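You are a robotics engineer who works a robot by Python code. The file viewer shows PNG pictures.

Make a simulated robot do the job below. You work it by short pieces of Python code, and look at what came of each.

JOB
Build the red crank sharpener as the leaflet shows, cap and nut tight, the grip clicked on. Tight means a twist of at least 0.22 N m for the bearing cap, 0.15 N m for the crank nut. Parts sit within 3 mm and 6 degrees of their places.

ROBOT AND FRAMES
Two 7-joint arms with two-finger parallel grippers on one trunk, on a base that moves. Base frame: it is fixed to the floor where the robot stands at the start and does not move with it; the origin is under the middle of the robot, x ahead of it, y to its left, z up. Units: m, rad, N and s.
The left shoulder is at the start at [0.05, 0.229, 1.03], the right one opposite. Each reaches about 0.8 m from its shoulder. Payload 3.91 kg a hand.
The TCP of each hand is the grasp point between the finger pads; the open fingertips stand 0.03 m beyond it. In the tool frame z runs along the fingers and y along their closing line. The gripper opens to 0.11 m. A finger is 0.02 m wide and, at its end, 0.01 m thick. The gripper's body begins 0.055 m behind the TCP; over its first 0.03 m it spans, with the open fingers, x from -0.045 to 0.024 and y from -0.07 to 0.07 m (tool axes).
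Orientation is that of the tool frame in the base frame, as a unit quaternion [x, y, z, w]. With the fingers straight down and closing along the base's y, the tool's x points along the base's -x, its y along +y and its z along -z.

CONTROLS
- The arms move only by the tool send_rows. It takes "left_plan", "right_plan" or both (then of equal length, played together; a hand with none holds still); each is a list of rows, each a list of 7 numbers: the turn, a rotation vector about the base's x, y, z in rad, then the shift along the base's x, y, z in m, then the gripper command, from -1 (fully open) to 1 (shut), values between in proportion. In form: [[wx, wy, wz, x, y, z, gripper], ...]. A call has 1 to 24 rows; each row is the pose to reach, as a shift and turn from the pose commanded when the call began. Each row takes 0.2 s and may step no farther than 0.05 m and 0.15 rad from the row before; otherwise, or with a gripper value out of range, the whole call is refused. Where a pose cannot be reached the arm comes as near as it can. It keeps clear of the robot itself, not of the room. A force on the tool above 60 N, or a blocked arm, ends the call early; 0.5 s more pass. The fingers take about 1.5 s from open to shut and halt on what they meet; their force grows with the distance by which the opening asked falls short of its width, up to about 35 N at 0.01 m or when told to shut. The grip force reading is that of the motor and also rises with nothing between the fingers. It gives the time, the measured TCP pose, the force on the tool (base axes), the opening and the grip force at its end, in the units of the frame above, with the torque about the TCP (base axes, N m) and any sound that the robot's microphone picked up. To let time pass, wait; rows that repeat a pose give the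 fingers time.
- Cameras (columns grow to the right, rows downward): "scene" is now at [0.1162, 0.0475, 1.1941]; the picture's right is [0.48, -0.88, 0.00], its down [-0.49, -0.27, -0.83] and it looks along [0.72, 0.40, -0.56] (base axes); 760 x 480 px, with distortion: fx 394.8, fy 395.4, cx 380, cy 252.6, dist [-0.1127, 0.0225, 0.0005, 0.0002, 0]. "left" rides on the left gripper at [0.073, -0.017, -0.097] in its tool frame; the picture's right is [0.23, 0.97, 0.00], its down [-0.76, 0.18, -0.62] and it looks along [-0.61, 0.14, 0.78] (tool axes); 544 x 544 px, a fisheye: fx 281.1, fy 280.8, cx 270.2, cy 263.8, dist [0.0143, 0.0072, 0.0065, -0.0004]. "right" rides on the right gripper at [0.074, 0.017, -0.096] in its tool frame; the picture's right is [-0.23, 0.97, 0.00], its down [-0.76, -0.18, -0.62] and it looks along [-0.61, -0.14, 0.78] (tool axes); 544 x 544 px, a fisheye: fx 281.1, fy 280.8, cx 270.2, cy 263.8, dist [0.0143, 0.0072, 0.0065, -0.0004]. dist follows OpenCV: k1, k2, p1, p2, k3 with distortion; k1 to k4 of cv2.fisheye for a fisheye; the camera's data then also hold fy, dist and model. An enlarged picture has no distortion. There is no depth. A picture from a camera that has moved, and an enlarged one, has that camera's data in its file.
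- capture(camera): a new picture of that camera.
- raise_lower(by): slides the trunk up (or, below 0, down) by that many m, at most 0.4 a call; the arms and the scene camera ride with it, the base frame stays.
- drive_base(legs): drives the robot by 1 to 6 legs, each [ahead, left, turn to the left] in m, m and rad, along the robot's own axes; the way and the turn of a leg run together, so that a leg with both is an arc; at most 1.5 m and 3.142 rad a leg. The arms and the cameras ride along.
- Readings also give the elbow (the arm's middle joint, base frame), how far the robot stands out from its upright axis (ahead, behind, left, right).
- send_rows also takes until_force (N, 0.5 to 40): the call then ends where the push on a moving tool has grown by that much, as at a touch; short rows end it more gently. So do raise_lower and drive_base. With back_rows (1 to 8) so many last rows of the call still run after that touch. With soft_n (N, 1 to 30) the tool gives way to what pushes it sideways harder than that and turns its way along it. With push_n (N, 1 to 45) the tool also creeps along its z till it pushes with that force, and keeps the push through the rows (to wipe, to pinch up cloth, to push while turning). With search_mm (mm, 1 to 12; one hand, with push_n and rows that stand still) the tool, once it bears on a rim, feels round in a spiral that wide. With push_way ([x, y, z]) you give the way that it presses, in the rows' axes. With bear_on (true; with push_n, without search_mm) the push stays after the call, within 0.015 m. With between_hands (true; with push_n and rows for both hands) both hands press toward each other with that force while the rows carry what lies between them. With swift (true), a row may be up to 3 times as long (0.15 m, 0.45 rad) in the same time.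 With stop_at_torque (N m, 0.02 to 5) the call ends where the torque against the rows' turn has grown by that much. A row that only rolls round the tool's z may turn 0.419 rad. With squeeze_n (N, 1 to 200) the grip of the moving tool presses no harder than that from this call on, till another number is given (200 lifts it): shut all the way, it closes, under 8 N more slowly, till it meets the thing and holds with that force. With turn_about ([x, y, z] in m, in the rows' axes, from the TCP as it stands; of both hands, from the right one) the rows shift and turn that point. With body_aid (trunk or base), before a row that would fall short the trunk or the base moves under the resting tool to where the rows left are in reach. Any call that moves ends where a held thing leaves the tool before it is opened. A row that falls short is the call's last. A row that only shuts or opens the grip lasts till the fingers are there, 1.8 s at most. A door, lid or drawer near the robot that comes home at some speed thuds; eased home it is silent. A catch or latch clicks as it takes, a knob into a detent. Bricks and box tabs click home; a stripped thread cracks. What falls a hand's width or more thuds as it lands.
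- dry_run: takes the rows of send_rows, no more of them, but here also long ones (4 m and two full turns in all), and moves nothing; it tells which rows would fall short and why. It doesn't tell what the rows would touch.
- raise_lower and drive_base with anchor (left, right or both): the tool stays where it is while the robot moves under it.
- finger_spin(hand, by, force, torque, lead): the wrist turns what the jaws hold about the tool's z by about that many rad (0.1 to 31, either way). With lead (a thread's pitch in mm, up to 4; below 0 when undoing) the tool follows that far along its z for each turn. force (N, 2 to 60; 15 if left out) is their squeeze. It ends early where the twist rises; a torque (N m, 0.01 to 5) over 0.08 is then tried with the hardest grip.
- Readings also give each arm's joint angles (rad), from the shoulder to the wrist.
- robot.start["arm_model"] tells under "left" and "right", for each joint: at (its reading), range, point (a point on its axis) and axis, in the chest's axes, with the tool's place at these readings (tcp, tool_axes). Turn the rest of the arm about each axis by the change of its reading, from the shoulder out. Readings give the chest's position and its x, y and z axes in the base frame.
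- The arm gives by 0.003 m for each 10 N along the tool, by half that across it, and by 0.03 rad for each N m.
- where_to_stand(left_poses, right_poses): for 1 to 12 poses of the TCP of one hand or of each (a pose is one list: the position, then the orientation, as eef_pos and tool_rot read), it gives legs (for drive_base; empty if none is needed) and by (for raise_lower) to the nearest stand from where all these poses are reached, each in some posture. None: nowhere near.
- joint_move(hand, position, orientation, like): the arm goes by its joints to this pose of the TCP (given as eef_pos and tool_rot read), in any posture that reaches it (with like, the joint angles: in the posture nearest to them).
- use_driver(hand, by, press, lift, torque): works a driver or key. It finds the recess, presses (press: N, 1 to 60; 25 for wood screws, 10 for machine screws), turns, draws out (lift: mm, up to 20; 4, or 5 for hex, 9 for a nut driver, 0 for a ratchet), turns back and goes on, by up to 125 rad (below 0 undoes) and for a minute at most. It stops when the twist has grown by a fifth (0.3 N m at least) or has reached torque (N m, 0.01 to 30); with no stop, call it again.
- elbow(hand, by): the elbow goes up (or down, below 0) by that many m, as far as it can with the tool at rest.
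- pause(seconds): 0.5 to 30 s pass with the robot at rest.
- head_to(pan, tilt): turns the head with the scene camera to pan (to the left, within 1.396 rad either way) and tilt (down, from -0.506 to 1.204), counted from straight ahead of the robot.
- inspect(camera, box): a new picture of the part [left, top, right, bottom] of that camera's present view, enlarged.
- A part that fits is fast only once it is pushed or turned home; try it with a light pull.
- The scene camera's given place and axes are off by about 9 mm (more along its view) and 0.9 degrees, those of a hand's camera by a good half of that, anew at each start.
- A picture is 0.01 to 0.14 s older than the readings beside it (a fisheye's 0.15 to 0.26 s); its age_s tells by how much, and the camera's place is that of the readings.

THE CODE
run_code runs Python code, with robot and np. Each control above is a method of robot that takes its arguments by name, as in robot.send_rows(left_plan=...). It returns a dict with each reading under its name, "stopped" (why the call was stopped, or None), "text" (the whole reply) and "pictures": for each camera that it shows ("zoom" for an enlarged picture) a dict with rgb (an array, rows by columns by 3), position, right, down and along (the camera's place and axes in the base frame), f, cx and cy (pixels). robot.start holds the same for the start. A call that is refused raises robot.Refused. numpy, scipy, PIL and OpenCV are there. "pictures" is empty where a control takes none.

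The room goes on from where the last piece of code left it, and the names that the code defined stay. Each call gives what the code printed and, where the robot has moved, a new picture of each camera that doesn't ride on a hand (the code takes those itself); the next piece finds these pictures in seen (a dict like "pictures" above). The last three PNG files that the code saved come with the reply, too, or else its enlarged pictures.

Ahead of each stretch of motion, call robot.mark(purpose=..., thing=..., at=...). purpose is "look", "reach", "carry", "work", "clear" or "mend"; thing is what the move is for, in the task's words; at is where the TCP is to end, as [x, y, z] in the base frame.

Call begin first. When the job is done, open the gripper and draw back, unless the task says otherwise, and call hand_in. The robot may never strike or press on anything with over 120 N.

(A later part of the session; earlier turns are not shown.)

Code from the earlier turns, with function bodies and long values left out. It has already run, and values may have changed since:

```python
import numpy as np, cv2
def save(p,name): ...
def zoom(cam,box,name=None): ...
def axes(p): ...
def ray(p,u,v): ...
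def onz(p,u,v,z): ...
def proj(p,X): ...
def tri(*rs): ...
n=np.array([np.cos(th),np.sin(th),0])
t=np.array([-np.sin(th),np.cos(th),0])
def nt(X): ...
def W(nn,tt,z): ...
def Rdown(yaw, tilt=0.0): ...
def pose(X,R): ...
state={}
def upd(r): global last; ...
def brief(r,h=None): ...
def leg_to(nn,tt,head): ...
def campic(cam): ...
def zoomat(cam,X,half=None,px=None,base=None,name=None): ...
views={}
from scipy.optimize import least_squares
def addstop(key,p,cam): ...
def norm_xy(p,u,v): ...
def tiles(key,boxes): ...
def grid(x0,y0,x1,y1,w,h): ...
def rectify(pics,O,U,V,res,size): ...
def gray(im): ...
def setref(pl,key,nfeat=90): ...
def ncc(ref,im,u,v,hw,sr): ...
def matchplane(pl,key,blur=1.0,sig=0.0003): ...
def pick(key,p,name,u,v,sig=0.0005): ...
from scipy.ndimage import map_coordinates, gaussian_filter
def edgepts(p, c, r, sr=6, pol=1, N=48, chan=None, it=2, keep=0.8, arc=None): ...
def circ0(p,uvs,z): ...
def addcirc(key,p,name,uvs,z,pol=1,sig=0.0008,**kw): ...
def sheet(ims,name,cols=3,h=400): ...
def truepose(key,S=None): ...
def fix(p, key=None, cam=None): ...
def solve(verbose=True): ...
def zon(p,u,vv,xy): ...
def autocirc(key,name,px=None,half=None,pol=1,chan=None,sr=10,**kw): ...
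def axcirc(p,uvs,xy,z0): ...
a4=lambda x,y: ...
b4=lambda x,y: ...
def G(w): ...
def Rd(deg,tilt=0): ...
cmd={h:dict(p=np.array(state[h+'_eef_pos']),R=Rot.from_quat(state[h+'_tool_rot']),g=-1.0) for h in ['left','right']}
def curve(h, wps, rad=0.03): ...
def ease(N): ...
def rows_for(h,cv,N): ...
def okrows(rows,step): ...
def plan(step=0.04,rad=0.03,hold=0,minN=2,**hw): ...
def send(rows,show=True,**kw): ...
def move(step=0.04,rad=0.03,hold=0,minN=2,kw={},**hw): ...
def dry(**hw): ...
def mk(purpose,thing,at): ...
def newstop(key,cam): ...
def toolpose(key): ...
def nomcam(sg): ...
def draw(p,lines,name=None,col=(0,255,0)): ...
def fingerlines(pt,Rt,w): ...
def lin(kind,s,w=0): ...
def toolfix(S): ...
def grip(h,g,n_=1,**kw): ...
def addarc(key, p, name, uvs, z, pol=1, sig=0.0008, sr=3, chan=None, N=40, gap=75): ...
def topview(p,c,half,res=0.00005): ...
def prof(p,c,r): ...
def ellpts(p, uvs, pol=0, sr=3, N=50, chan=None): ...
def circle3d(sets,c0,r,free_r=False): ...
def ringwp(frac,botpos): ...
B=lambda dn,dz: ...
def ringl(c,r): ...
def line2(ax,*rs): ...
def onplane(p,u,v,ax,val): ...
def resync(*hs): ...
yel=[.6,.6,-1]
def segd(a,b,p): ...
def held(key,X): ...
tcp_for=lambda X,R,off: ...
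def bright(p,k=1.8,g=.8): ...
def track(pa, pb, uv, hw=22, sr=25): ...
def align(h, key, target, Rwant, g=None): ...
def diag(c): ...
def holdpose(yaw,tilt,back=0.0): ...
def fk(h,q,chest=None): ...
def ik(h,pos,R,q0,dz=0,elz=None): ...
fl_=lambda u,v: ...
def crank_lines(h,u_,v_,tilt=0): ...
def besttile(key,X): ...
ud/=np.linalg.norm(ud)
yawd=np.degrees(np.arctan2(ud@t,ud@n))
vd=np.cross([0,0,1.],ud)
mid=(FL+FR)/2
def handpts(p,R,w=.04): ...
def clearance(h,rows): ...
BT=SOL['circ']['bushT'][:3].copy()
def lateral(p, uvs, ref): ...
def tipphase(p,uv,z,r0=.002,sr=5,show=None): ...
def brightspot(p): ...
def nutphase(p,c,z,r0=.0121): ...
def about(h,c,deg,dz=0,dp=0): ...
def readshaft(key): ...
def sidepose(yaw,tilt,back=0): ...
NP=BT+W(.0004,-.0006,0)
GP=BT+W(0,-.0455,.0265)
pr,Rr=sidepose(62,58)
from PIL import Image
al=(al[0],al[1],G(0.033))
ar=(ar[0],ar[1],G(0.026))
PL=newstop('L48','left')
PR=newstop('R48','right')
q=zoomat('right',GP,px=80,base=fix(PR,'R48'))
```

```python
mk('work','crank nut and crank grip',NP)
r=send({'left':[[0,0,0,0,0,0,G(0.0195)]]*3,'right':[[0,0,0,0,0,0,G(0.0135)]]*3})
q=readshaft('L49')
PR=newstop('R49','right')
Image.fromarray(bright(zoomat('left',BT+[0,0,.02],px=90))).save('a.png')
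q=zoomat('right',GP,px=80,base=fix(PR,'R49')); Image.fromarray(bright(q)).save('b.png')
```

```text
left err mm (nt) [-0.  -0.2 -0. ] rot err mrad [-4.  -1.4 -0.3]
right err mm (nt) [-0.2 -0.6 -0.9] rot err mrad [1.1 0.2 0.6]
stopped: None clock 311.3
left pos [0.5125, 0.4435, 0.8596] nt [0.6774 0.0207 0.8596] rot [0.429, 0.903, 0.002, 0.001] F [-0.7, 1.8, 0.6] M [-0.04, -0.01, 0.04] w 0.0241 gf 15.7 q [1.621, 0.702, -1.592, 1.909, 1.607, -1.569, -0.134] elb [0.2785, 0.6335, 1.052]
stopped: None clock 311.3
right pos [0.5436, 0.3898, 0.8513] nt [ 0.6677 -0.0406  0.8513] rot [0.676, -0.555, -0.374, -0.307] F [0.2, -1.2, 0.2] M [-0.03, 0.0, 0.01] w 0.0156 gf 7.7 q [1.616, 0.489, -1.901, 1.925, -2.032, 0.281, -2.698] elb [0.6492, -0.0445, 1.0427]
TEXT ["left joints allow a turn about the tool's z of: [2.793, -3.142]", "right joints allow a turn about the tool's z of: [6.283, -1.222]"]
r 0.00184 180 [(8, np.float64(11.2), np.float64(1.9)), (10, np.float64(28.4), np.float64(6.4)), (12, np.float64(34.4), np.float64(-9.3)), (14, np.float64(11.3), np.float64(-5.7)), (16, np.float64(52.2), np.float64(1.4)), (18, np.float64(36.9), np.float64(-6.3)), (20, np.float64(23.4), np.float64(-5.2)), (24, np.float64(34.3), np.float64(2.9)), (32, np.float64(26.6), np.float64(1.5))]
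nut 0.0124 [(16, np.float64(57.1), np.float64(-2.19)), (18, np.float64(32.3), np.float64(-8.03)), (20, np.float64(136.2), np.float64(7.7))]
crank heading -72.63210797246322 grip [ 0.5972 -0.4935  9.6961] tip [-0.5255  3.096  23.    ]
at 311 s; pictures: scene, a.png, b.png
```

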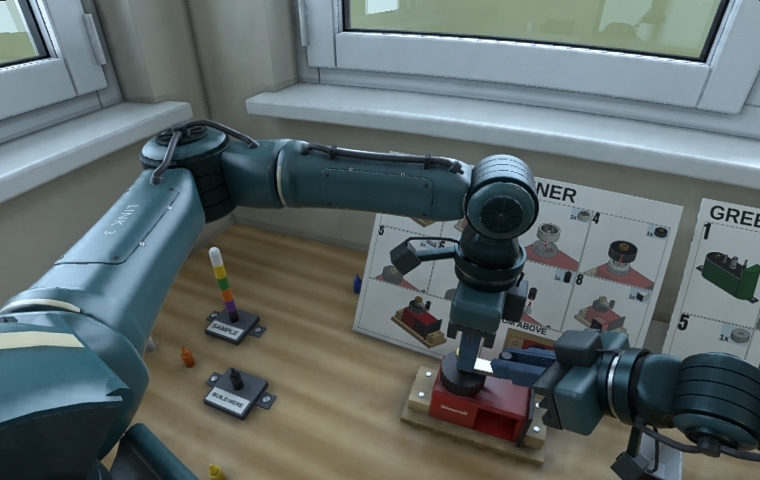

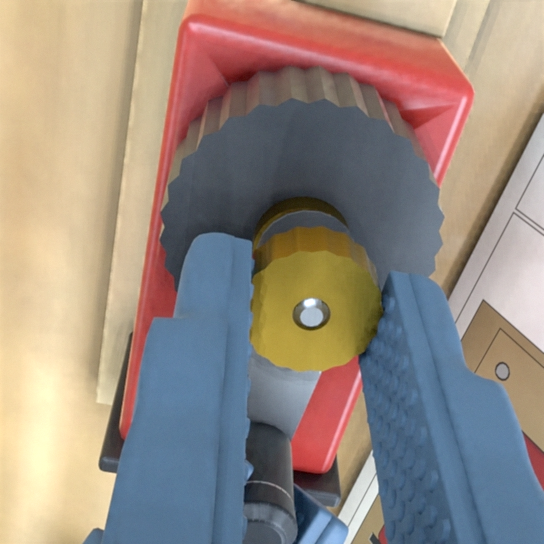

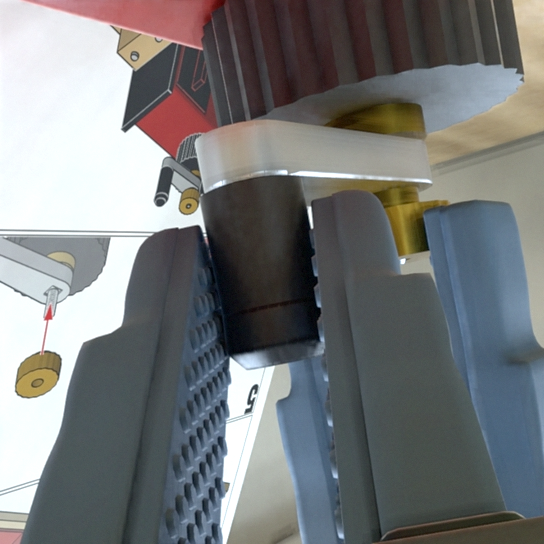

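```python
p=fix(views['L49'],'L49'); save(p,'a.png'); print(proj(p,BT+[0,0,.023]))
```

```text
[[271.9672 270.1327]]
at 311 s; pictures: a.png
```

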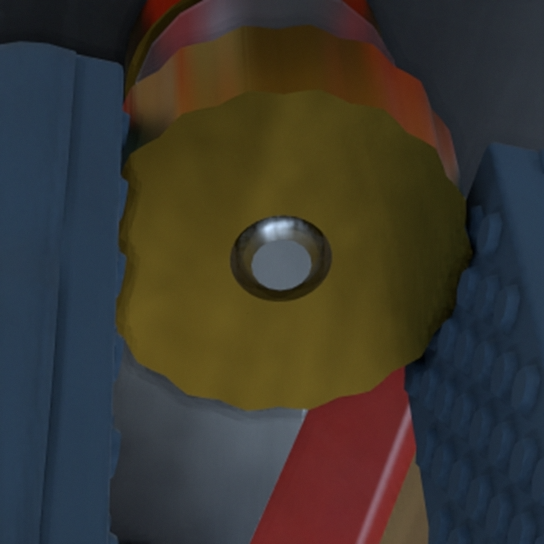

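```python
def rs2(key,new=True,uv=None):
    if new:
        P=newstop(key,'left'); q=zoomat('left',BT+[0,0,.023],px=22,base=fix(P,key)); views[key]=q
    p=fix(views[key],key)
    im=p['rgb'].astype(float); u0=proj(p,BT+[0,0,.023])[0]
    g=gaussian_filter(im.min(2),1.5); 
    if uv is None:
        # flat grey disc: low local variance, high min channel
        v=gaussian_filter(im.min(2),8); sd=np.sqrt(np.maximum(gaussian_filter(im.min(2)**2,8)-v**2,0)); sc=v-3*sd
        m=np.zeros_like(sc,bool); m[int(u0[1])-50:int(u0[1])+50,int(u0[0])-50:int(u0[0])+50]=1; sc[~m]=-1e3
        vv,uu=np.unravel_index(sc.argmax(),sc.shape); mm=(abs(g-g[vv,uu])<.15*g[vv,uu]).astype(np.uint8); nl,lab,st,cen=cv2.connectedComponentsWithStats(mm); uv=cen[lab[vv,uu]]
    print('uv',uv)
    tipphase(p,uv,BT[2]+.023); tc=onz(p,*uv,BT[2]+.023); nutphase(p,tc,BT[2]+.0222); print('tip',nt(tc-BT)*1e3); return p
p=rs2('L49',False)
```

```text
uv [280.8783 260.1601]
r 0.00198 180 [(8, np.float64(7.0), np.float64(1.6)), (10, np.float64(4.9), np.float64(3.6)), (12, np.float64(11.1), np.float64(-6.7)), (14, np.float64(9.2), np.float64(11.2)), (16, np.float64(3.8), np.float64(10.9)), (18, np.float64(3.2), np.float64(-3.0)), (20, np.float64(3.5), np.float64(-6.6)), (24, np.float64(4.5), np.float64(1.7)), (32, np.float64(2.8), np.float64(1.9))]
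nut 0.0125 [(16, np.float64(51.5), np.float64(-3.3)), (18, np.float64(169.4), np.float64(-4.0)), (20, np.float64(104.7), np.float64(7.09))]
tip [ 0.3725  0.8927 23.    ]
at 311 s; pictures: none, as the robot has not moved
```

```python
pt,Rt=toolpose('L49'); cen=cmd['left']['p'].copy()
mk('work','crank nut (centre the shaft in the crank)',cmd['left']['p'])
rows=[[0,0,np.radians(a),0,0,0,cmd['left']['g']] for a in np.linspace(0,8.6,9)[1:]]
r=send({'left':rows+[rows[-1]]*1},stop_at_torque=0.09)
brief(r,'right')
p=rs2('L50'); save(p,'a.png')
PR=newstop('R50','right')
q=zoomat('right',GP,px=80,base=fix(PR,'R50')); Image.fromarray(bright(q)).save('b.png')
```

```text
left err mm (nt) [-0.2  0.1  0.1] rot err mrad [  -2.2   -0.8 -129.9]
stopped: stopped in row 3 (left hand): the torque grew by the amount asked; the commanded pose is now the measured one clock 312.3
left pos [0.5122, 0.4436, 0.8597] nt [0.6773 0.0209 0.8597] rot [0.42, 0.908, 0.002, 0.0] F [-1.1, -0.8, 0.1] M [-0.02, 0.0, -0.02] w 0.0241 gf 14.7 q [1.62, 0.702, -1.59, 1.909, 1.606, -1.571, -0.113] elb [0.2785, 0.6335, 1.052]
TEXT ["left joints allow a turn about the tool's z of: [2.793, -3.142]", 'stopped in row 3 (left hand): the torque grew by the amount asked; the commanded pose is now the measured one']
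stopped: stopped in row 3 (left hand): the torque grew by the amount asked; the commanded pose is now the measured one clock 312.3
right pos [0.5437, 0.392, 0.8509] nt [ 0.6691 -0.039   0.8509] rot [0.676, -0.554, -0.375, -0.307] F [0.7, 0.0, -0.6] M [-0.07, 0.0, -0.03] w 0.0157 gf 8.4 q [1.616, 0.489, -1.901, 1.923, -2.032, 0.279, -2.698] elb [0.648, -0.0457, 1.042]
uv [273.4662 260.1554]
r 0.00198 180 [(8, np.float64(4.0), np.float64(2.4)), (10, np.float64(9.9), np.float64(3.4)), (12, np.float64(11.6), np.float64(-7.9)), (14, np.float64(11.2), np.float64(10.7)), (16, np.float64(9.9), np.float64(-7.6)), (18, np.float64(0.9), np.float64(-7.3)), (20, np.float64(3.1), np.float64(-2.4)), (24, np.float64(2.5), np.float64(1.0)), (32, np.float64(3.1), np.float64(1.6))]
nut 0.0126 [(16, np.float64(55.7), np.float64(-5.28)), (18, np.float64(148.1), np.float64(-3.92)), (20, np.float64(45.3), np.float64(-6.52))]
tip [-0.1157  1.0101 23.    ]
at 312 s; pictures: scene, a.png, b.png
```

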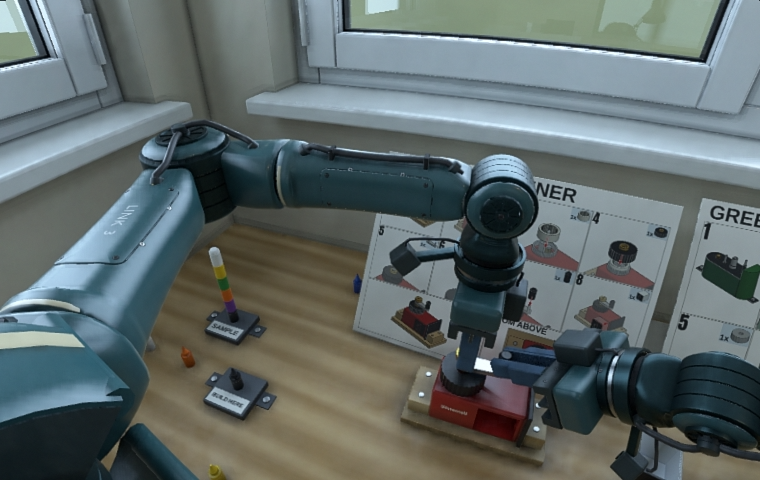

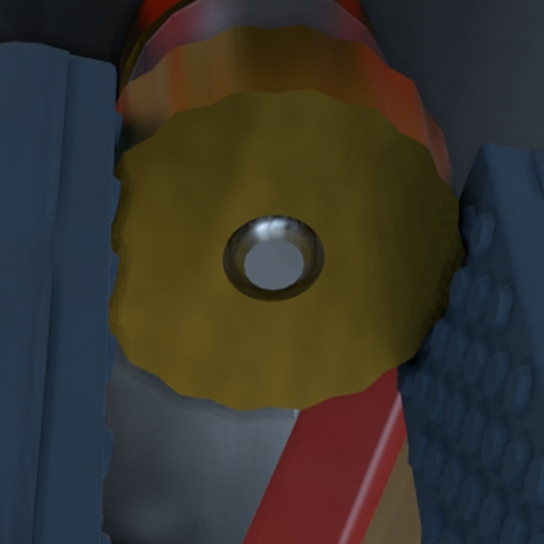

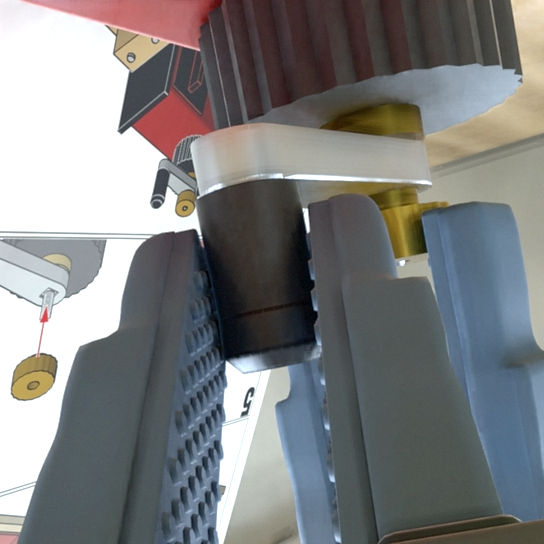

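```python
a=fix(views['L49'],'L49'); b=fix(views['L50'],'L50')
ga=gaussian_filter(a['rgb'].astype(float),[1,1,0]); gb=gaussian_filter(b['rgb'].astype(float),[1,1,0])
def ex(g,row,u0,u1,ch):
    pr=g[row-3:row+4,u0:u1]@np.array(ch,float); pr=pr.mean(0); d=abs(np.gradient(pr)); j=d.argmax(); w=d[max(j-3,0):j+4]; return u0+(w*np.arange(max(j-3,0),max(j-3,0)+len(w))).sum()/w.sum()
for row in (425,460,500,535):
    print(row,'crank edge',ex(ga,row,230,320,[1,0,-1]),ex(gb,row,230,320,[1,0,-1]),' body edge',ex(ga,row,350,410,[0,1,0]) ,ex(gb,row,343,403,[0,1,0]))
Image.fromarray(np.hstack([bright(a,2.2),bright(b,2.2)])).save('a.png')
print(a['cx'],b['cx'],a['f'],b['f'],nt(a['along']),nt(b['along']))
```

```text
425 crank edge 301.1531262804847 293.911352977299  body edge 400.1137330907381 385.0679215559235
460 crank edge 285.93931336435503 278.1881908158538  body edge 386.97367793438525 371.13820591943056
500 crank edge 268.1709901102252 260.796249138858  body edge 371.8825535819487 355.13762908844393
535 crank edge 252.9830149157593 245.13572501142573  body edge 358.8071234940486 364.1741578144231
177.6 170.3 2029.4 2029.4 [ 0.1513 -0.6012 -0.7847] [ 0.1606 -0.5988 -0.7846]
at 312 s; pictures: a.png
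```

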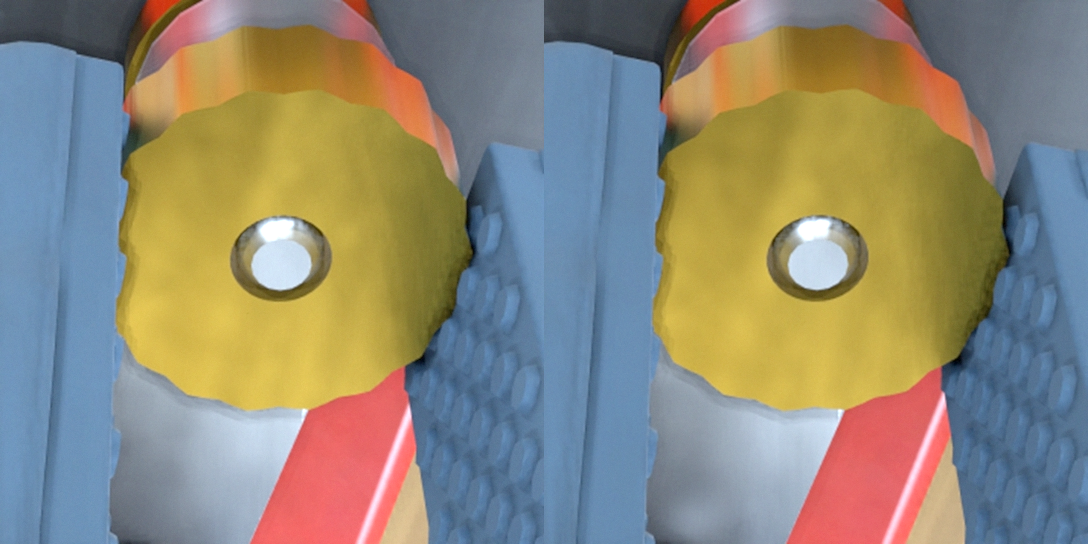

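```python
mk('work','crank nut (check tight)',cmd['left']['p'])
rows=[[0,0,np.radians(a),0,0,0,cmd['left']['g']] for a in np.linspace(0,-7.2,13)[1:]]
r=send({'left':rows},stop_at_torque=0.21)
brief(r,'right')
p=rs2('L51'); save(p,'a.png')
PR=newstop('R51','right')
q=zoomat('right',GP,px=80,base=fix(PR,'R51')); Image.fromarray(bright(q)).save('b.png')
```

```text
left err mm (nt) [ 0.4 -0.   0. ] rot err mrad [-0.1 -4.4  6.7]
stopped: None clock 317.2
left pos [0.5125, 0.4438, 0.8597] nt [0.6776 0.0209 0.8597] rot [0.473, 0.881, 0.004, 0.001] F [0.4, 0.4, 0.5] M [-0.01, 0.02, 0.22] w 0.0241 gf 14.9 q [1.616, 0.7, -1.587, 1.909, 1.602, -1.576, -0.23] elb [0.2775, 0.6341, 1.0483]
TEXT ["left joints allow a turn about the tool's z of: [2.618, -3.142]"]
stopped: None clock 317.2
right pos [0.5435, 0.3903, 0.8514] nt [ 0.6679 -0.0402  0.8514] rot [0.676, -0.554, -0.375, -0.307] F [-2.7, -1.7, 1.1] M [-0.03, 0.02, -0.02] w 0.0157 gf 8.5 q [1.616, 0.489, -1.901, 1.925, -2.032, 0.279, -2.698] elb [0.6488, -0.0448, 1.0433]
uv [294.8023 265.6989]
r 0.00198 180 [(8, np.float64(1.4), np.float64(1.1)), (10, np.float64(10.8), np.float64(-0.5)), (12, np.float64(12.0), np.float64(-11.7)), (14, np.float64(7.6), np.float64(7.1)), (16, np.float64(7.9), np.float64(-10.2)), (18, np.float64(2.4), np.float64(-2.7)), (20, np.float64(4.1), np.float64(8.0)), (24, np.float64(0.7), np.float64(5.6)), (32, np.float64(1.6), np.float64(-1.8))]
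nut 0.0125 [(16, np.float64(19.5), np.float64(-10.25)), (18, np.float64(130.8), np.float64(-6.78)), (20, np.float64(95.1), np.float64(4.09))]
tip [ 1.7193  0.6091 23.    ]
at 317 s; pictures: scene, a.png, b.png
```

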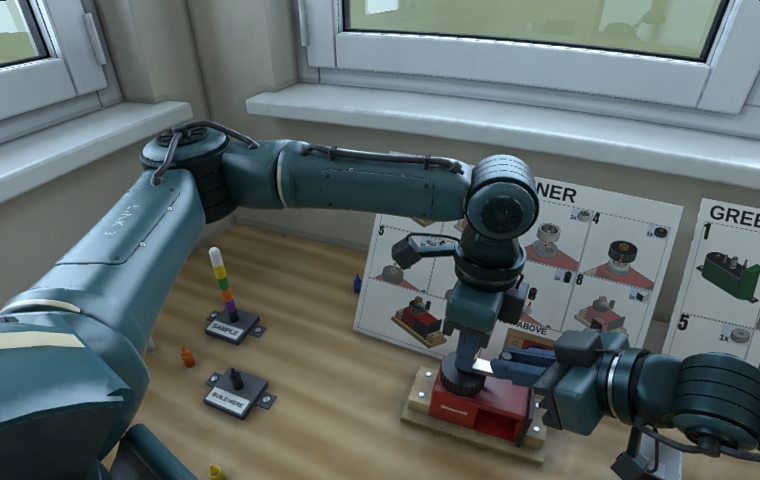

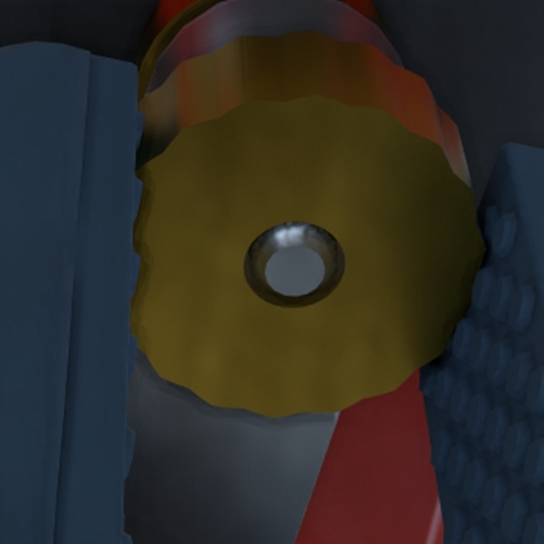

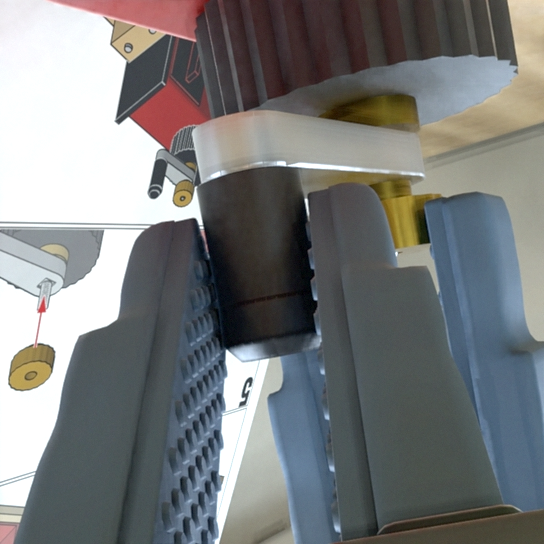

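```python
def arcphase(p,c,z,r0=.0121,k=18,use=lambda a:abs(np.cos(a))<.72):
    pts,c2,r,e=edgepts(p,np.r_[c[:2],z],r0,sr=14,pol=1,N=720,it=1,keep=1.33,chan=yel)
    P=np.array([onz(p,u,v,z) for u,v in pts])-c; a_=np.arctan2(P@t,P@n); rr=np.linalg.norm(P[:,:2],axis=1); m=use(a_)&(abs(rr-np.median(rr))<.0008); a_=a_[m]; rr=rr[m]
    M=np.c_[np.ones_like(a_),np.cos(a_),np.sin(a_),np.cos(2*a_),np.sin(2*a_),np.cos(k*a_),np.sin(k*a_)]
    f=least_squares(lambda x:M@x-rr,np.linalg.lstsq(M,rr,rcond=None)[0],loss='cauchy',f_scale=6e-5,x_scale=1e-4); x=f.x
    return round(np.hypot(x[5],x[6])*1e6,1),round(np.degrees(np.arctan2(x[6],x[5]))/k,2),len(rr)
def crankdir(p,rows=(425,460,500,535),u0=230,u1=350):
    g=gaussian_filter(p['rgb'].astype(float),[1,1,0]); P=np.array([onz(p,ex(g,r_,u0,u1,[1,0,-1]),r_,BT[2]+.0095) for r_ in range(422,538,8)])
    Q=np.c_[P@t,P@n]; k=np.polyfit(Q[:,0],Q[:,1],1); return np.degrees(np.arctan(-k[0]))
for key,uv in (('L49',(280.9,260.2)),('L50',(273.5,260.2)),('L51',(294.8,265.7))):
    p=fix(views[key],key); tc=onz(p,*uv,BT[2]+.023); print(key,arcphase(p,tc,BT[2]+.0222),'crank edge dir',round(crankdir(p),2))
for px in (14,17,20,24,28):
    q=zoomat('left',BT+[0,0,.023],px=px); p=fix(q,'L51'); tc=onz(fix(views['L51'],'L51'),294.8,265.7,BT[2]+.023); uv=proj(p,tc)[0]; tipphase(p,uv,BT[2]+.023,sr=7)
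```

```text
L49 (np.float64(194.7), np.float64(-5.1), 324) crank edge dir -4.03
L50 (np.float64(200.5), np.float64(-3.97), 331) crank edge dir -2.96
L51 (np.float64(195.5), np.float64(-6.89), 329) crank edge dir -5.44
r 0.00198 180 [(8, np.float64(5.8), np.float64(3.9)), (10, np.float64(10.2), np.float64(-3.0)), (12, np.float64(9.6), np.float64(-12.7)), (14, np.float64(3.0), np.float64(7.4)), (16, np.float64(8.8), np.float64(-11.2)), (18, np.float64(5.0), np.float64(-4.8)), (20, np.float64(4.2), np.float64(-8.4)), (24, np.float64(2.1), np.float64(-2.1)), (32, np.float64(1.4), np.float64(-1.4))]
r 0.00198 180 [(8, np.float64(4.7), np.float64(-0.1)), (10, np.float64(8.9), np.float64(-1.4)), (12, np.float64(12.1), np.float64(-11.9)), (14, np.float64(6.9), np.float64(5.1)), (16, np.float64(12.0), np.float64(-10.5)), (18, np.float64(5.3), np.float64(-2.6)), (20, np.float64(7.6), np.float64(8.8)), (24, np.float64(3.0), np.float64(-6.2)), (32, np.float64(0.5), np.float64(-5.2))]
r 0.00198 180 [(8, np.float64(4.3), np.float64(0.0)), (10, np.float64(8.8), np.float64(-1.3)), (12, np.float64(10.6), np.float64(-11.9)), (14, np.float64(6.0), np.float64(5.7)), (16, np.float64(10.4), np.float64(-10.8)), (18, np.float64(6.0), np.float64(-2.7)), (20, np.float64(7.0), np.float64(8.0)), (24, np.float64(1.3), np.float64(6.5)), (32, np.float64(0.6), np.float64(-4.3))]
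r 0.00198 180 [(8, np.float64(8.8), np.float64(-2.0)), (10, np.float64(2.5), np.float64(-0.1)), (12, np.float64(9.1), np.float64(-9.7)), (14, np.float64(9.2), np.float64(8.2)), (16, np.float64(7.6), np.float64(-8.4)), (18, np.float64(3.5), np.float64(-9.0)), (20, np.float64(0.5), np.float64(7.8)), (24, np.float64(2.0), np.float64(-2.9)), (32, np.float64(1.1), np.float64(-0.0))]
r 0.00198 180 [(8, np.float64(2.8), np.float64(-7.6)), (10, np.float64(8.7), np.float64(-1.5)), (12, np.float64(11.6), np.float64(-11.9)), (14, np.float64(9.7), np.float64(5.2)), (16, np.float64(10.8), np.float64(-10.1)), (18, np.float64(4.7), np.float64(-1.9)), (20, np.float64(7.3), np.float64(7.9)), (24, np.float64(2.5), np.float64(5.7)), (32, np.float64(0.6), np.float64(4.5))]
at 317 s; pictures: 854_zoom.png, 856_zoom.png, 858_zoom.png
```

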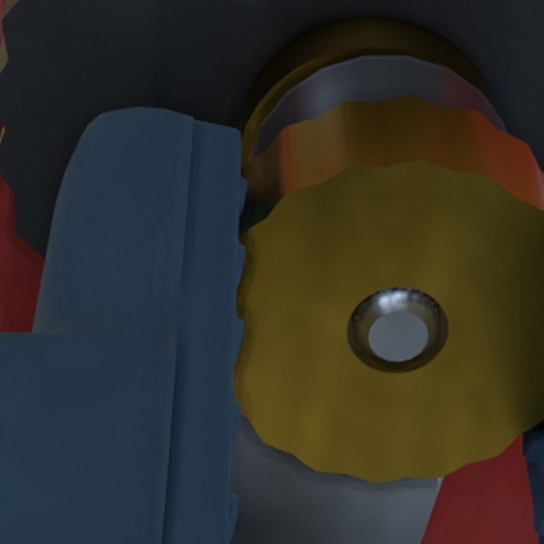

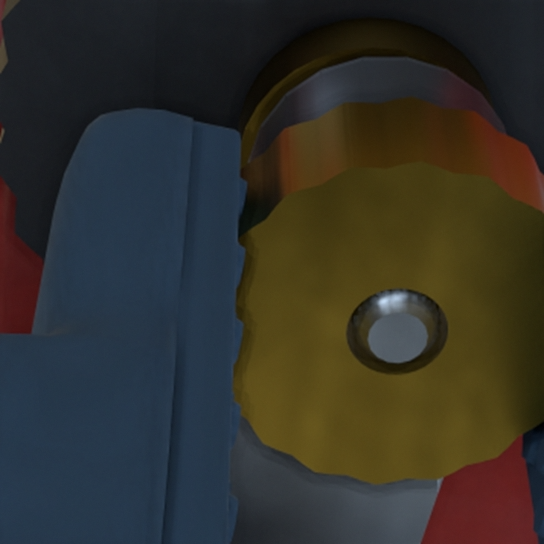

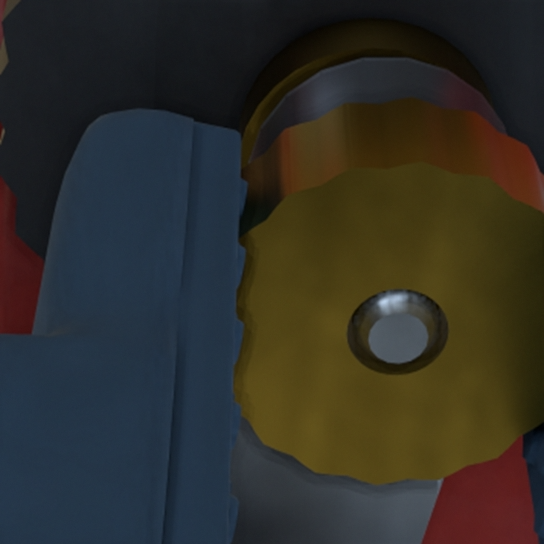

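```python
print(nt(mid),nt(ud),nt(vd),yawd)
Rg=Rd(yawd,25); 
pb,Rb=sidepose(62,58,.04)
dry(right=[(pb,Rb),(W(0.60,-0.15,0.885),Rd(30,38)),(W(0.585,-0.212,0.83),Rg),(W(0.606,-0.218,0.77),Rg)],left=[(cmd['left']['p']+[0,0,.03],cmd['left']['R']),(W(0.65,0.07,0.91),Rd(-90)),(W(0.61,0.12,0.91),Rd(-90)),(W(0.61,0.12,0.91),Rd(-90))])
```

```text
[ 0.6339 -0.2241  0.7608] [ 0.9753 -0.2207  0.    ] [0.2207 0.9753 0.    ] -12.74946998477013
every row is in reach
at 317 s; pictures: scene
```

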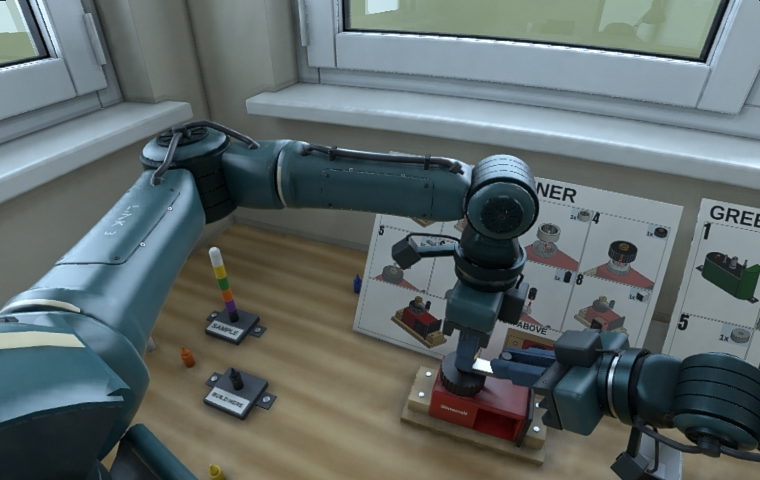

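```python
mk('clear','crank nut and crank grip',W(0.61,0.12,0.91))
gl=cmd['left']['g']; gr=cmd['right']['g']
z6=[0,0,0,0,0,0]
r=send({'left':[z6+[G(0.030)],z6+[G(0.035)],z6+[G(0.035)],z6+[G(0.035)],z6+[G(0.035)]],'right':[z6+[gr],z6+[gr],z6+[G(0.02)],z6+[G(0.027)],z6+[G(0.029)]]})
if r['left_gripper_width']>0.029 and r['right_gripper_width']>0.022:
    hov=mid-0.035*ud; hov[2]=0.815
    mk('reach','drawer',hov)
    r=move(left=[(cmd['left']['p']+[0,0,.04],None,None),(W(0.65,0.07,0.915),Rd(-90),None),(W(0.615,0.115,0.905),Rd(-90),None)],
           right=[(pb,Rb,None),(W(0.61,-0.15,0.885),Rd(30,38),None),(hov,Rg,G(0.026))],step=0.035,hold=2)
    PR=newstop('R52','right'); PL=newstop('L52','left')
    save(PR,'a.png'); q=zoomat('right',mid-[0,0,.02],px=110,base=fix(PR,'R52')); views['r52']=q; Image.fromarray(bright(q)).save('b.png'); save(PL,'c.png')
```

```text
left err mm (nt) [ 0.1 -0.   0. ] rot err mrad [ 2.8 -1.   0.5]
right err mm (nt) [ 0.8 -0.1 -1.1] rot err mrad [ 1.3 -1.8  6.1]
stopped: None clock 319.7
left pos [0.5124, 0.4437, 0.8597] nt [0.6775 0.0209 0.8597] rot [0.476, 0.88, 0.003, -0.001] F [0.4, 0.1, -0.1] M [0.02, -0.04, -0.01] w 0.0346 gf 0.1 q [1.616, 0.7, -1.585, 1.909, 1.604, -1.576, -0.237] elb [0.2775, 0.6341, 1.0483]
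stopped: None clock 319.7
right pos [0.5441, 0.3907, 0.8508] nt [ 0.6686 -0.0402  0.8508] rot [0.678, -0.553, -0.375, -0.307] F [-0.2, -0.1, -0.5] M [0.01, 0.01, -0.02] w 0.0291 gf 0.0 q [1.62, 0.489, -1.904, 1.923, -2.026, 0.276, -2.704] elb [0.6465, -0.0447, 1.0419]
TEXT ["left joints allow a turn about the tool's z of: [2.618, -3.142]", "right joints allow a turn about the tool's z of: [6.283, -1.222]"]
left err mm (nt) [-0.5  1.   0.4] rot err mrad [-0.1 -4.5 -5.4]
right err mm (nt) [ 0.8 -1.2  0.9] rot err mrad [0.7 1.  4.9]
stopped: None clock 323.2
left pos [0.4035, 0.4777, 0.9054] nt [0.6145 0.116  0.9054] rot [0.432, 0.902, 0.002, 0.001] F [0.0, 0.5, -0.2] M [0.0, 0.0, 0.03] w 0.0346 gf 0.1 q [1.691, 1.061, -1.496, 2.257, 1.728, -1.669, -0.143] elb [0.1731, 0.6662, 1.0614]
stopped: None clock 323.2
right pos [0.6032, 0.2101, 0.8159] nt [ 0.6005 -0.2176  0.8159] rot [-0.225, 0.95, 0.05, 0.21] F [-0.2, 0.4, -0.3] M [0.02, -0.01, 0.03] w 0.0262 gf 0.1 q [1.672, 0.646, -1.869, 2.232, -2.101, 1.356, -1.466] elb [0.6443, -0.0945, 1.0613]
TEXT ["left joints allow a turn about the tool's z of: [2.793, -3.142]", "right joints allow a turn about the tool's z of: [5.061, -1.92]"]
at 323 s; pictures: scene, a.png, b.png, c.png
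```

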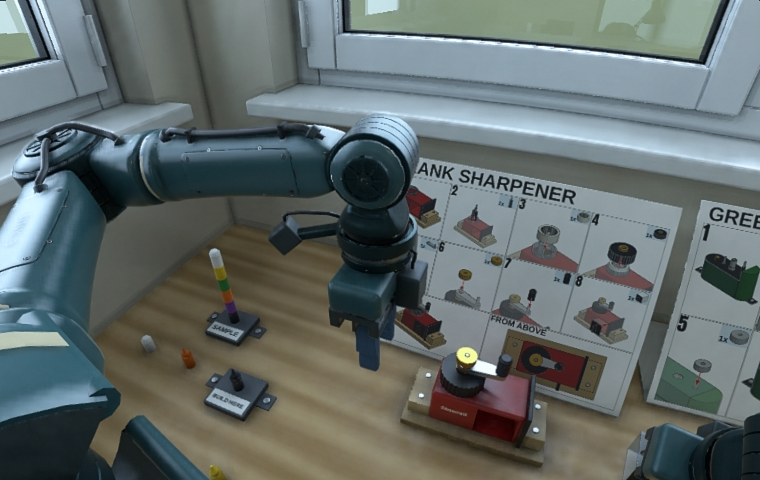

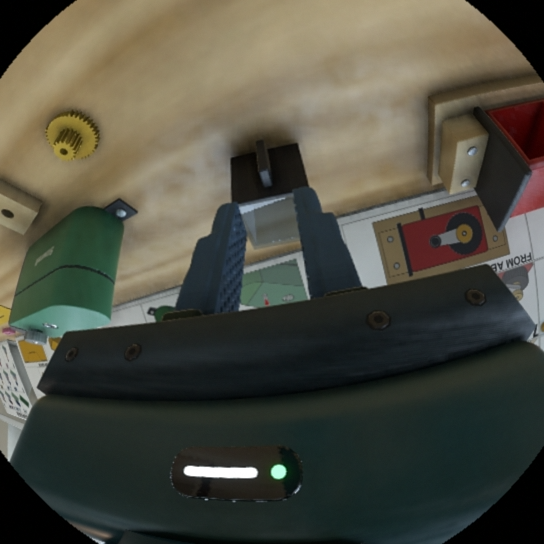

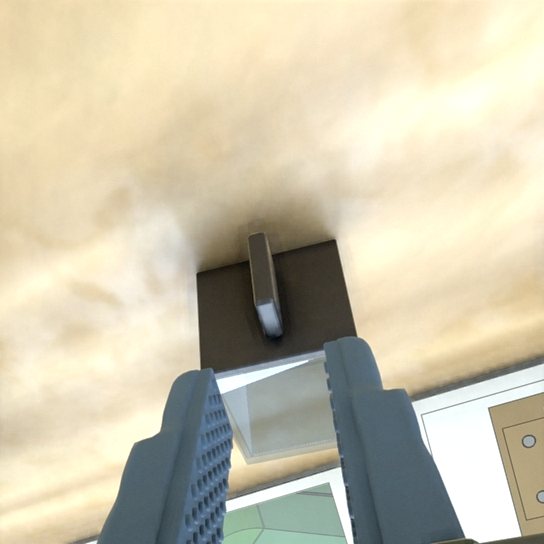

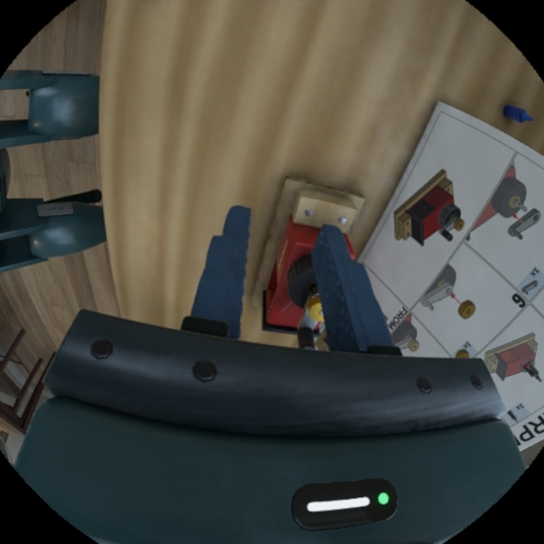

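```python
q=zoomat('right',mid-[0,0,.025]-ud*.005,px=50,base=fix(PR,'R52')); views['r52z']=q; p=fix(q,'R52')
im=Image.fromarray(bright(q,2.0,.7)).resize((1088,1088),Image.BICUBIC)
from PIL import ImageDraw
d=ImageDraw.Draw(im)
def box(d,p,c,u,v,ur,vr,zr,col,s=2):
    C=[[np.r_[(c+u*a+v*b)[:2],z] for a in ur for b in vr] for z in zr]
    E=[(C[k][i],C[k][j]) for k in (0,1) for i,j in((0,1),(1,3),(3,2),(2,0))]+[(C[0][i],C[1][i]) for i in range(4)]
    for a,b in E:
        pts=proj(p,np.linspace(a,b,6))*s+(s-1)/2; d.line([tuple(x) for x in pts],fill=col)
box(d,p,mid,ud,vd,(0,.056),(-.02475,.02475),(.7155,.7608),(0,255,0))
box(d,p,mid,ud,vd,(-.018,0),(-.0025,.0025),(.723,.753),(255,0,0))
im.save('a.png')
```

```text
at 323 s; pictures: a.png
```

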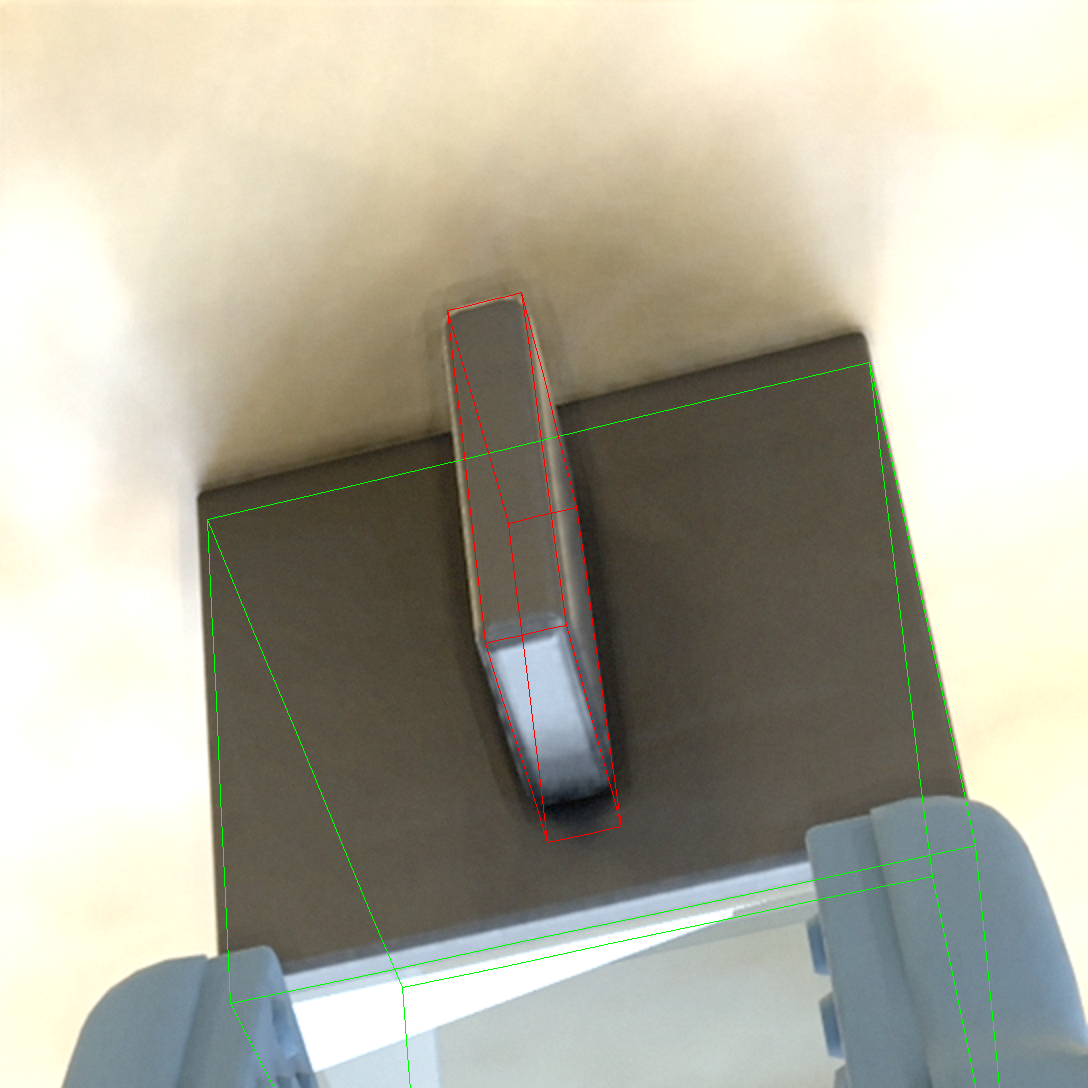

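```python
h2=lambda u,v:((u-.5)/2,(v-.5)/2)
for zt in (0.7155,0.7145,0.7165):
    A=onz(p,*h2(197,493),zt); B=onz(p,*h2(865,331),zt); print(zt,nt(A),nt(B),np.linalg.norm(A-B),np.degrees(np.arctan2((B-A)@t,(B-A)@n))-90)
A=onz(p,*h2(197,493),.7155); B=onz(p,*h2(865,331),.7155); vd2=(B-A)/np.linalg.norm(B-A); ud2=np.array([vd2[1],-vd2[0],0]); m2=(A+B)/2
for uv in ((285,975),(807,851),(540,806),(612,790)):
    X=onplane(p,*h2(*uv),m2,ud2); print(uv,(X-m2)@vd2*1e3,X[2])
for dep in (.013,.014,.015,.016):
  print(dep,[ (round((X-m2)@vd2*1e3,1),round(X[2],4)) for X in [onplane(p,*h2(*uv),m2-ud2*dep,ud2) for uv in ((444,312),(525,293),(478,638),(568,618))]])
print(nt(m2))
print([k for k in views if 'r4' in k or 'd' in k])
```

```text
0.7155 [ 0.626  -0.2477  0.7155] [ 0.6367 -0.1994  0.7155] 0.049392643805084256 -12.506878138117656
0.7145 [ 0.6267 -0.2481  0.7145] [ 0.6375 -0.1996  0.7145] 0.04970448052008013 -12.506878138117827
0.7165 [ 0.6252 -0.2472  0.7165] [ 0.6358 -0.1993  0.7165] 0.04908080709008831 -12.506878138117742
(285, 975) -816.69582583843 13.210834033932253
(807, 851) -4129.331253712383 21.054705626173057
(540, 806) -19384.15145277865 151.16617785088857
(612, 790) -43783.19306154374 298.50218457837923
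0.013 [(np.float64(415.8), np.float64(-3.7804)), (np.float64(486.2), np.float64(-3.7239)), (np.float64(1196.5), np.float64(-10.2325)), (np.float64(1374.8), np.float64(-9.8202))]
0.014 [(np.float64(414.6), np.float64(-3.7611)), (np.float64(484.8), np.float64(-3.7051)), (np.float64(1184.8), np.float64(-10.1088)), (np.float64(1361.5), np.float64(-9.7052))]
0.015 [(np.float64(413.5), np.float64(-3.7419)), (np.float64(483.3), np.float64(-3.6863)), (np.float64(1173.4), np.float64(-9.9877)), (np.float64(1348.5), np.float64(-9.5925))]
0.016 [(np.float64(412.4), np.float64(-3.7229)), (np.float64(481.8), np.float64(-3.6677)), (np.float64(1162.3), np.float64(-9.8691)), (np.float64(1335.7), np.float64(-9.4821))]
[ 0.6313 -0.2235  0.7155]
['s1_body', 'l1_body', 'r1_body', 's2_body', 'l3_body', 'r4_f', 's_held', 'l14_body', 's14_body', 's38d', 'r42', 'r42b', 'r43', 'r44', 'r47']
at 323 s; pictures: none, as the robot has not moved
```

```python
for uv in ((285,975),(807,851),(540,806),(612,790)):
    X=onplane(p,*h2(*uv),ud2,m2@ud2); print(uv,round((X-m2)@vd2*1e3,1),round(X[2],4))
for dep in (.013,.014,.015,.016):
  print(dep,[ (float(round((X-m2)@vd2*1e3,1)),float(round(X[2],4))) for X in [onplane(p,*h2(*uv),ud2,m2@ud2-dep) for uv in ((444,312),(525,293),(478,638),(568,618))]])
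pt,Rt=toolpose('R52'); print('tool',nt(pt),nt(cmd['right']['p']))
```

```text
(285, 975) -20.3 0.7616
(807, 851) 14.2 0.7607
(540, 806) -2.4 0.7522
(612, 790) 2.5 0.7522
0.013 [(-3.1, 0.7199), (2.5, 0.72), (-3.2, 0.7499), (2.5, 0.7499)]
0.014 [(-2.9, 0.7212), (2.6, 0.7213), (-3.1, 0.7509), (2.6, 0.751)]
0.015 [(-2.7, 0.7225), (2.7, 0.7226), (-2.9, 0.752), (2.7, 0.7521)]
0.016 [(-2.6, 0.7238), (2.8, 0.724), (-2.7, 0.7531), (2.8, 0.7531)]
tool [ 0.6003 -0.2161  0.815 ] [ 0.5999 -0.2167  0.8152]
at 323 s; pictures: none, as the robot has not moved
```

```python
yawd=-12.5; Rg=Rd(yawd,25); TG=m2-0.0228*ud2; TG[2]=0.752
a=align('right','R52',TG,Rg,G(0.018))
mk('reach','drawer',TG)
r=move(right=[(a[0]+[0,0,.012]-ud2*.002,a[1],G(0.02)),a],step=0.02,hold=2)
PR=newstop('R53','right')
q=zoomat('right',m2+[0,0,.024],px=70,base=fix(PR,'R53')); views['r53']=q; p=fix(q,'R53')
im=Image.fromarray(bright(q,1.6,.7)).resize((1088,1088),Image.BICUBIC); d=ImageDraw.Draw(im)
box(d,p,m2,ud2,vd2,(0,.058),(-.0247,.0247),(.7155,.761),(0,255,0)); box(d,p,m2,ud2,vd2,(-.015,0),(-.0027,.0027),(.7225,.752),(255,0,0)); im.save('a.png')
pt,Rt=toolpose('R53'); print(nt(pt-TG)*1e3)
```

```text
right err mm (nt) [ 0.9  0.  -0.3] rot err mrad [ 3.2 -1.6  1.9]
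stopped: None clock 325.1
right pos [0.6112, 0.2146, 0.7519] nt [ 0.6096 -0.2192  0.7519] rot [-0.224, 0.95, 0.051, 0.21] F [-0.1, 0.7, 0.8] M [-0.01, -0.02, -0.01] w 0.0176 gf 0.0 q [1.538, 0.614, -1.953, 2.138, -2.276, 1.276, -1.442] elb [0.6447, -0.086, 1.0228]
TEXT ["right joints allow a turn about the tool's z of: [5.236, -1.92]"]
[ 1.2257  1.4604 -0.9464]
at 325 s; pictures: scene, a.png
```

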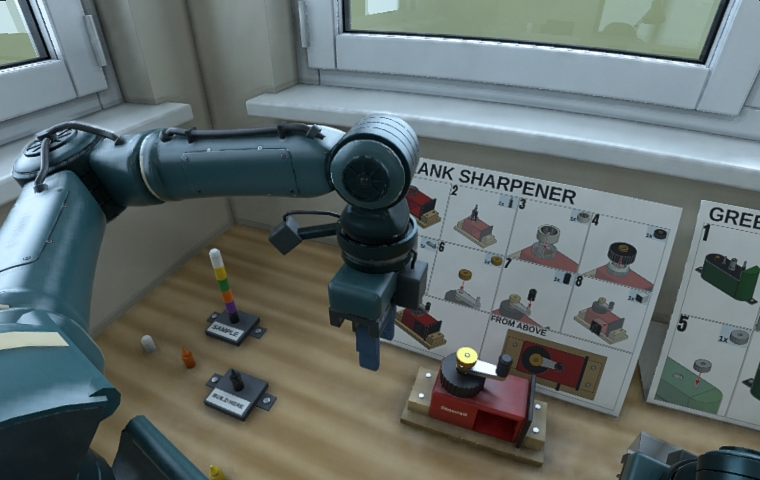

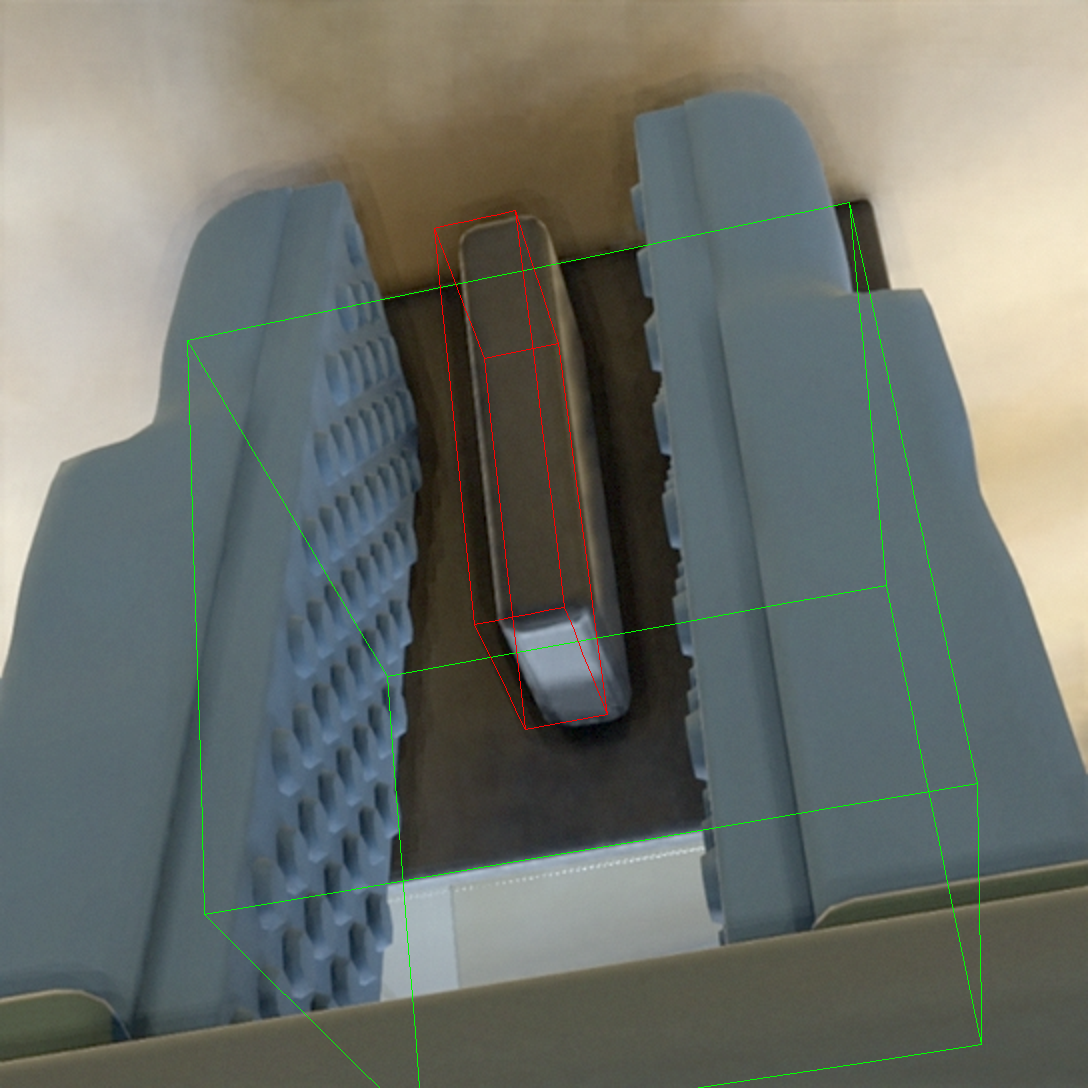

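```python
mk('reach','drawer',TG)
r=grip('right',1.0,2)
PR=newstop('R54','right')
q=zoomat('right',m2+[0,0,.024],px=70,base=fix(PR,'R54')); views['r54']=q; p=fix(q,'R54')
im=Image.fromarray(bright(q,1.6,.7)).resize((1088,1088),Image.BICUBIC); d=ImageDraw.Draw(im)
box(d,p,m2,ud2,vd2,(0,.058),(-.0247,.0247),(.7155,.761),(0,255,0)); box(d,p,m2,ud2,vd2,(-.015,0),(-.0027,.0027),(.7225,.752),(255,0,0)); im.save('a.png')
pt,Rt=toolpose('R54'); print(nt(pt-TG)*1e3)
PS=newstop('S54','scene'); q=zoomat('scene',W(0.6455,-0.03,0.756),px=42,base=fix(PS,'S54')); views['s54']=q; Image.fromarray(bright(q,1.6,.7)).resize((1520,960),Image.BICUBIC).save('b.png')
```

```text
right err mm (nt) [ 0.7  0.  -0.2] rot err mrad [ 1.5 -0.8  1.4]
stopped: None clock 326.1
right pos [0.6112, 0.2146, 0.7519] nt [ 0.6096 -0.2192  0.7519] rot [-0.224, 0.95, 0.05, 0.21] F [0.2, 0.9, 0.4] M [0.0, 0.01, -0.01] w 0.0052 gf 35.0 q [1.538, 0.614, -1.953, 2.138, -2.274, 1.276, -1.442] elb [0.6447, -0.086, 1.0228]
TEXT ["right joints allow a turn about the tool's z of: [5.236, -1.92]"]
[ 1.1404  1.5234 -0.9602]
at 326 s; pictures: scene, a.png, b.png
```

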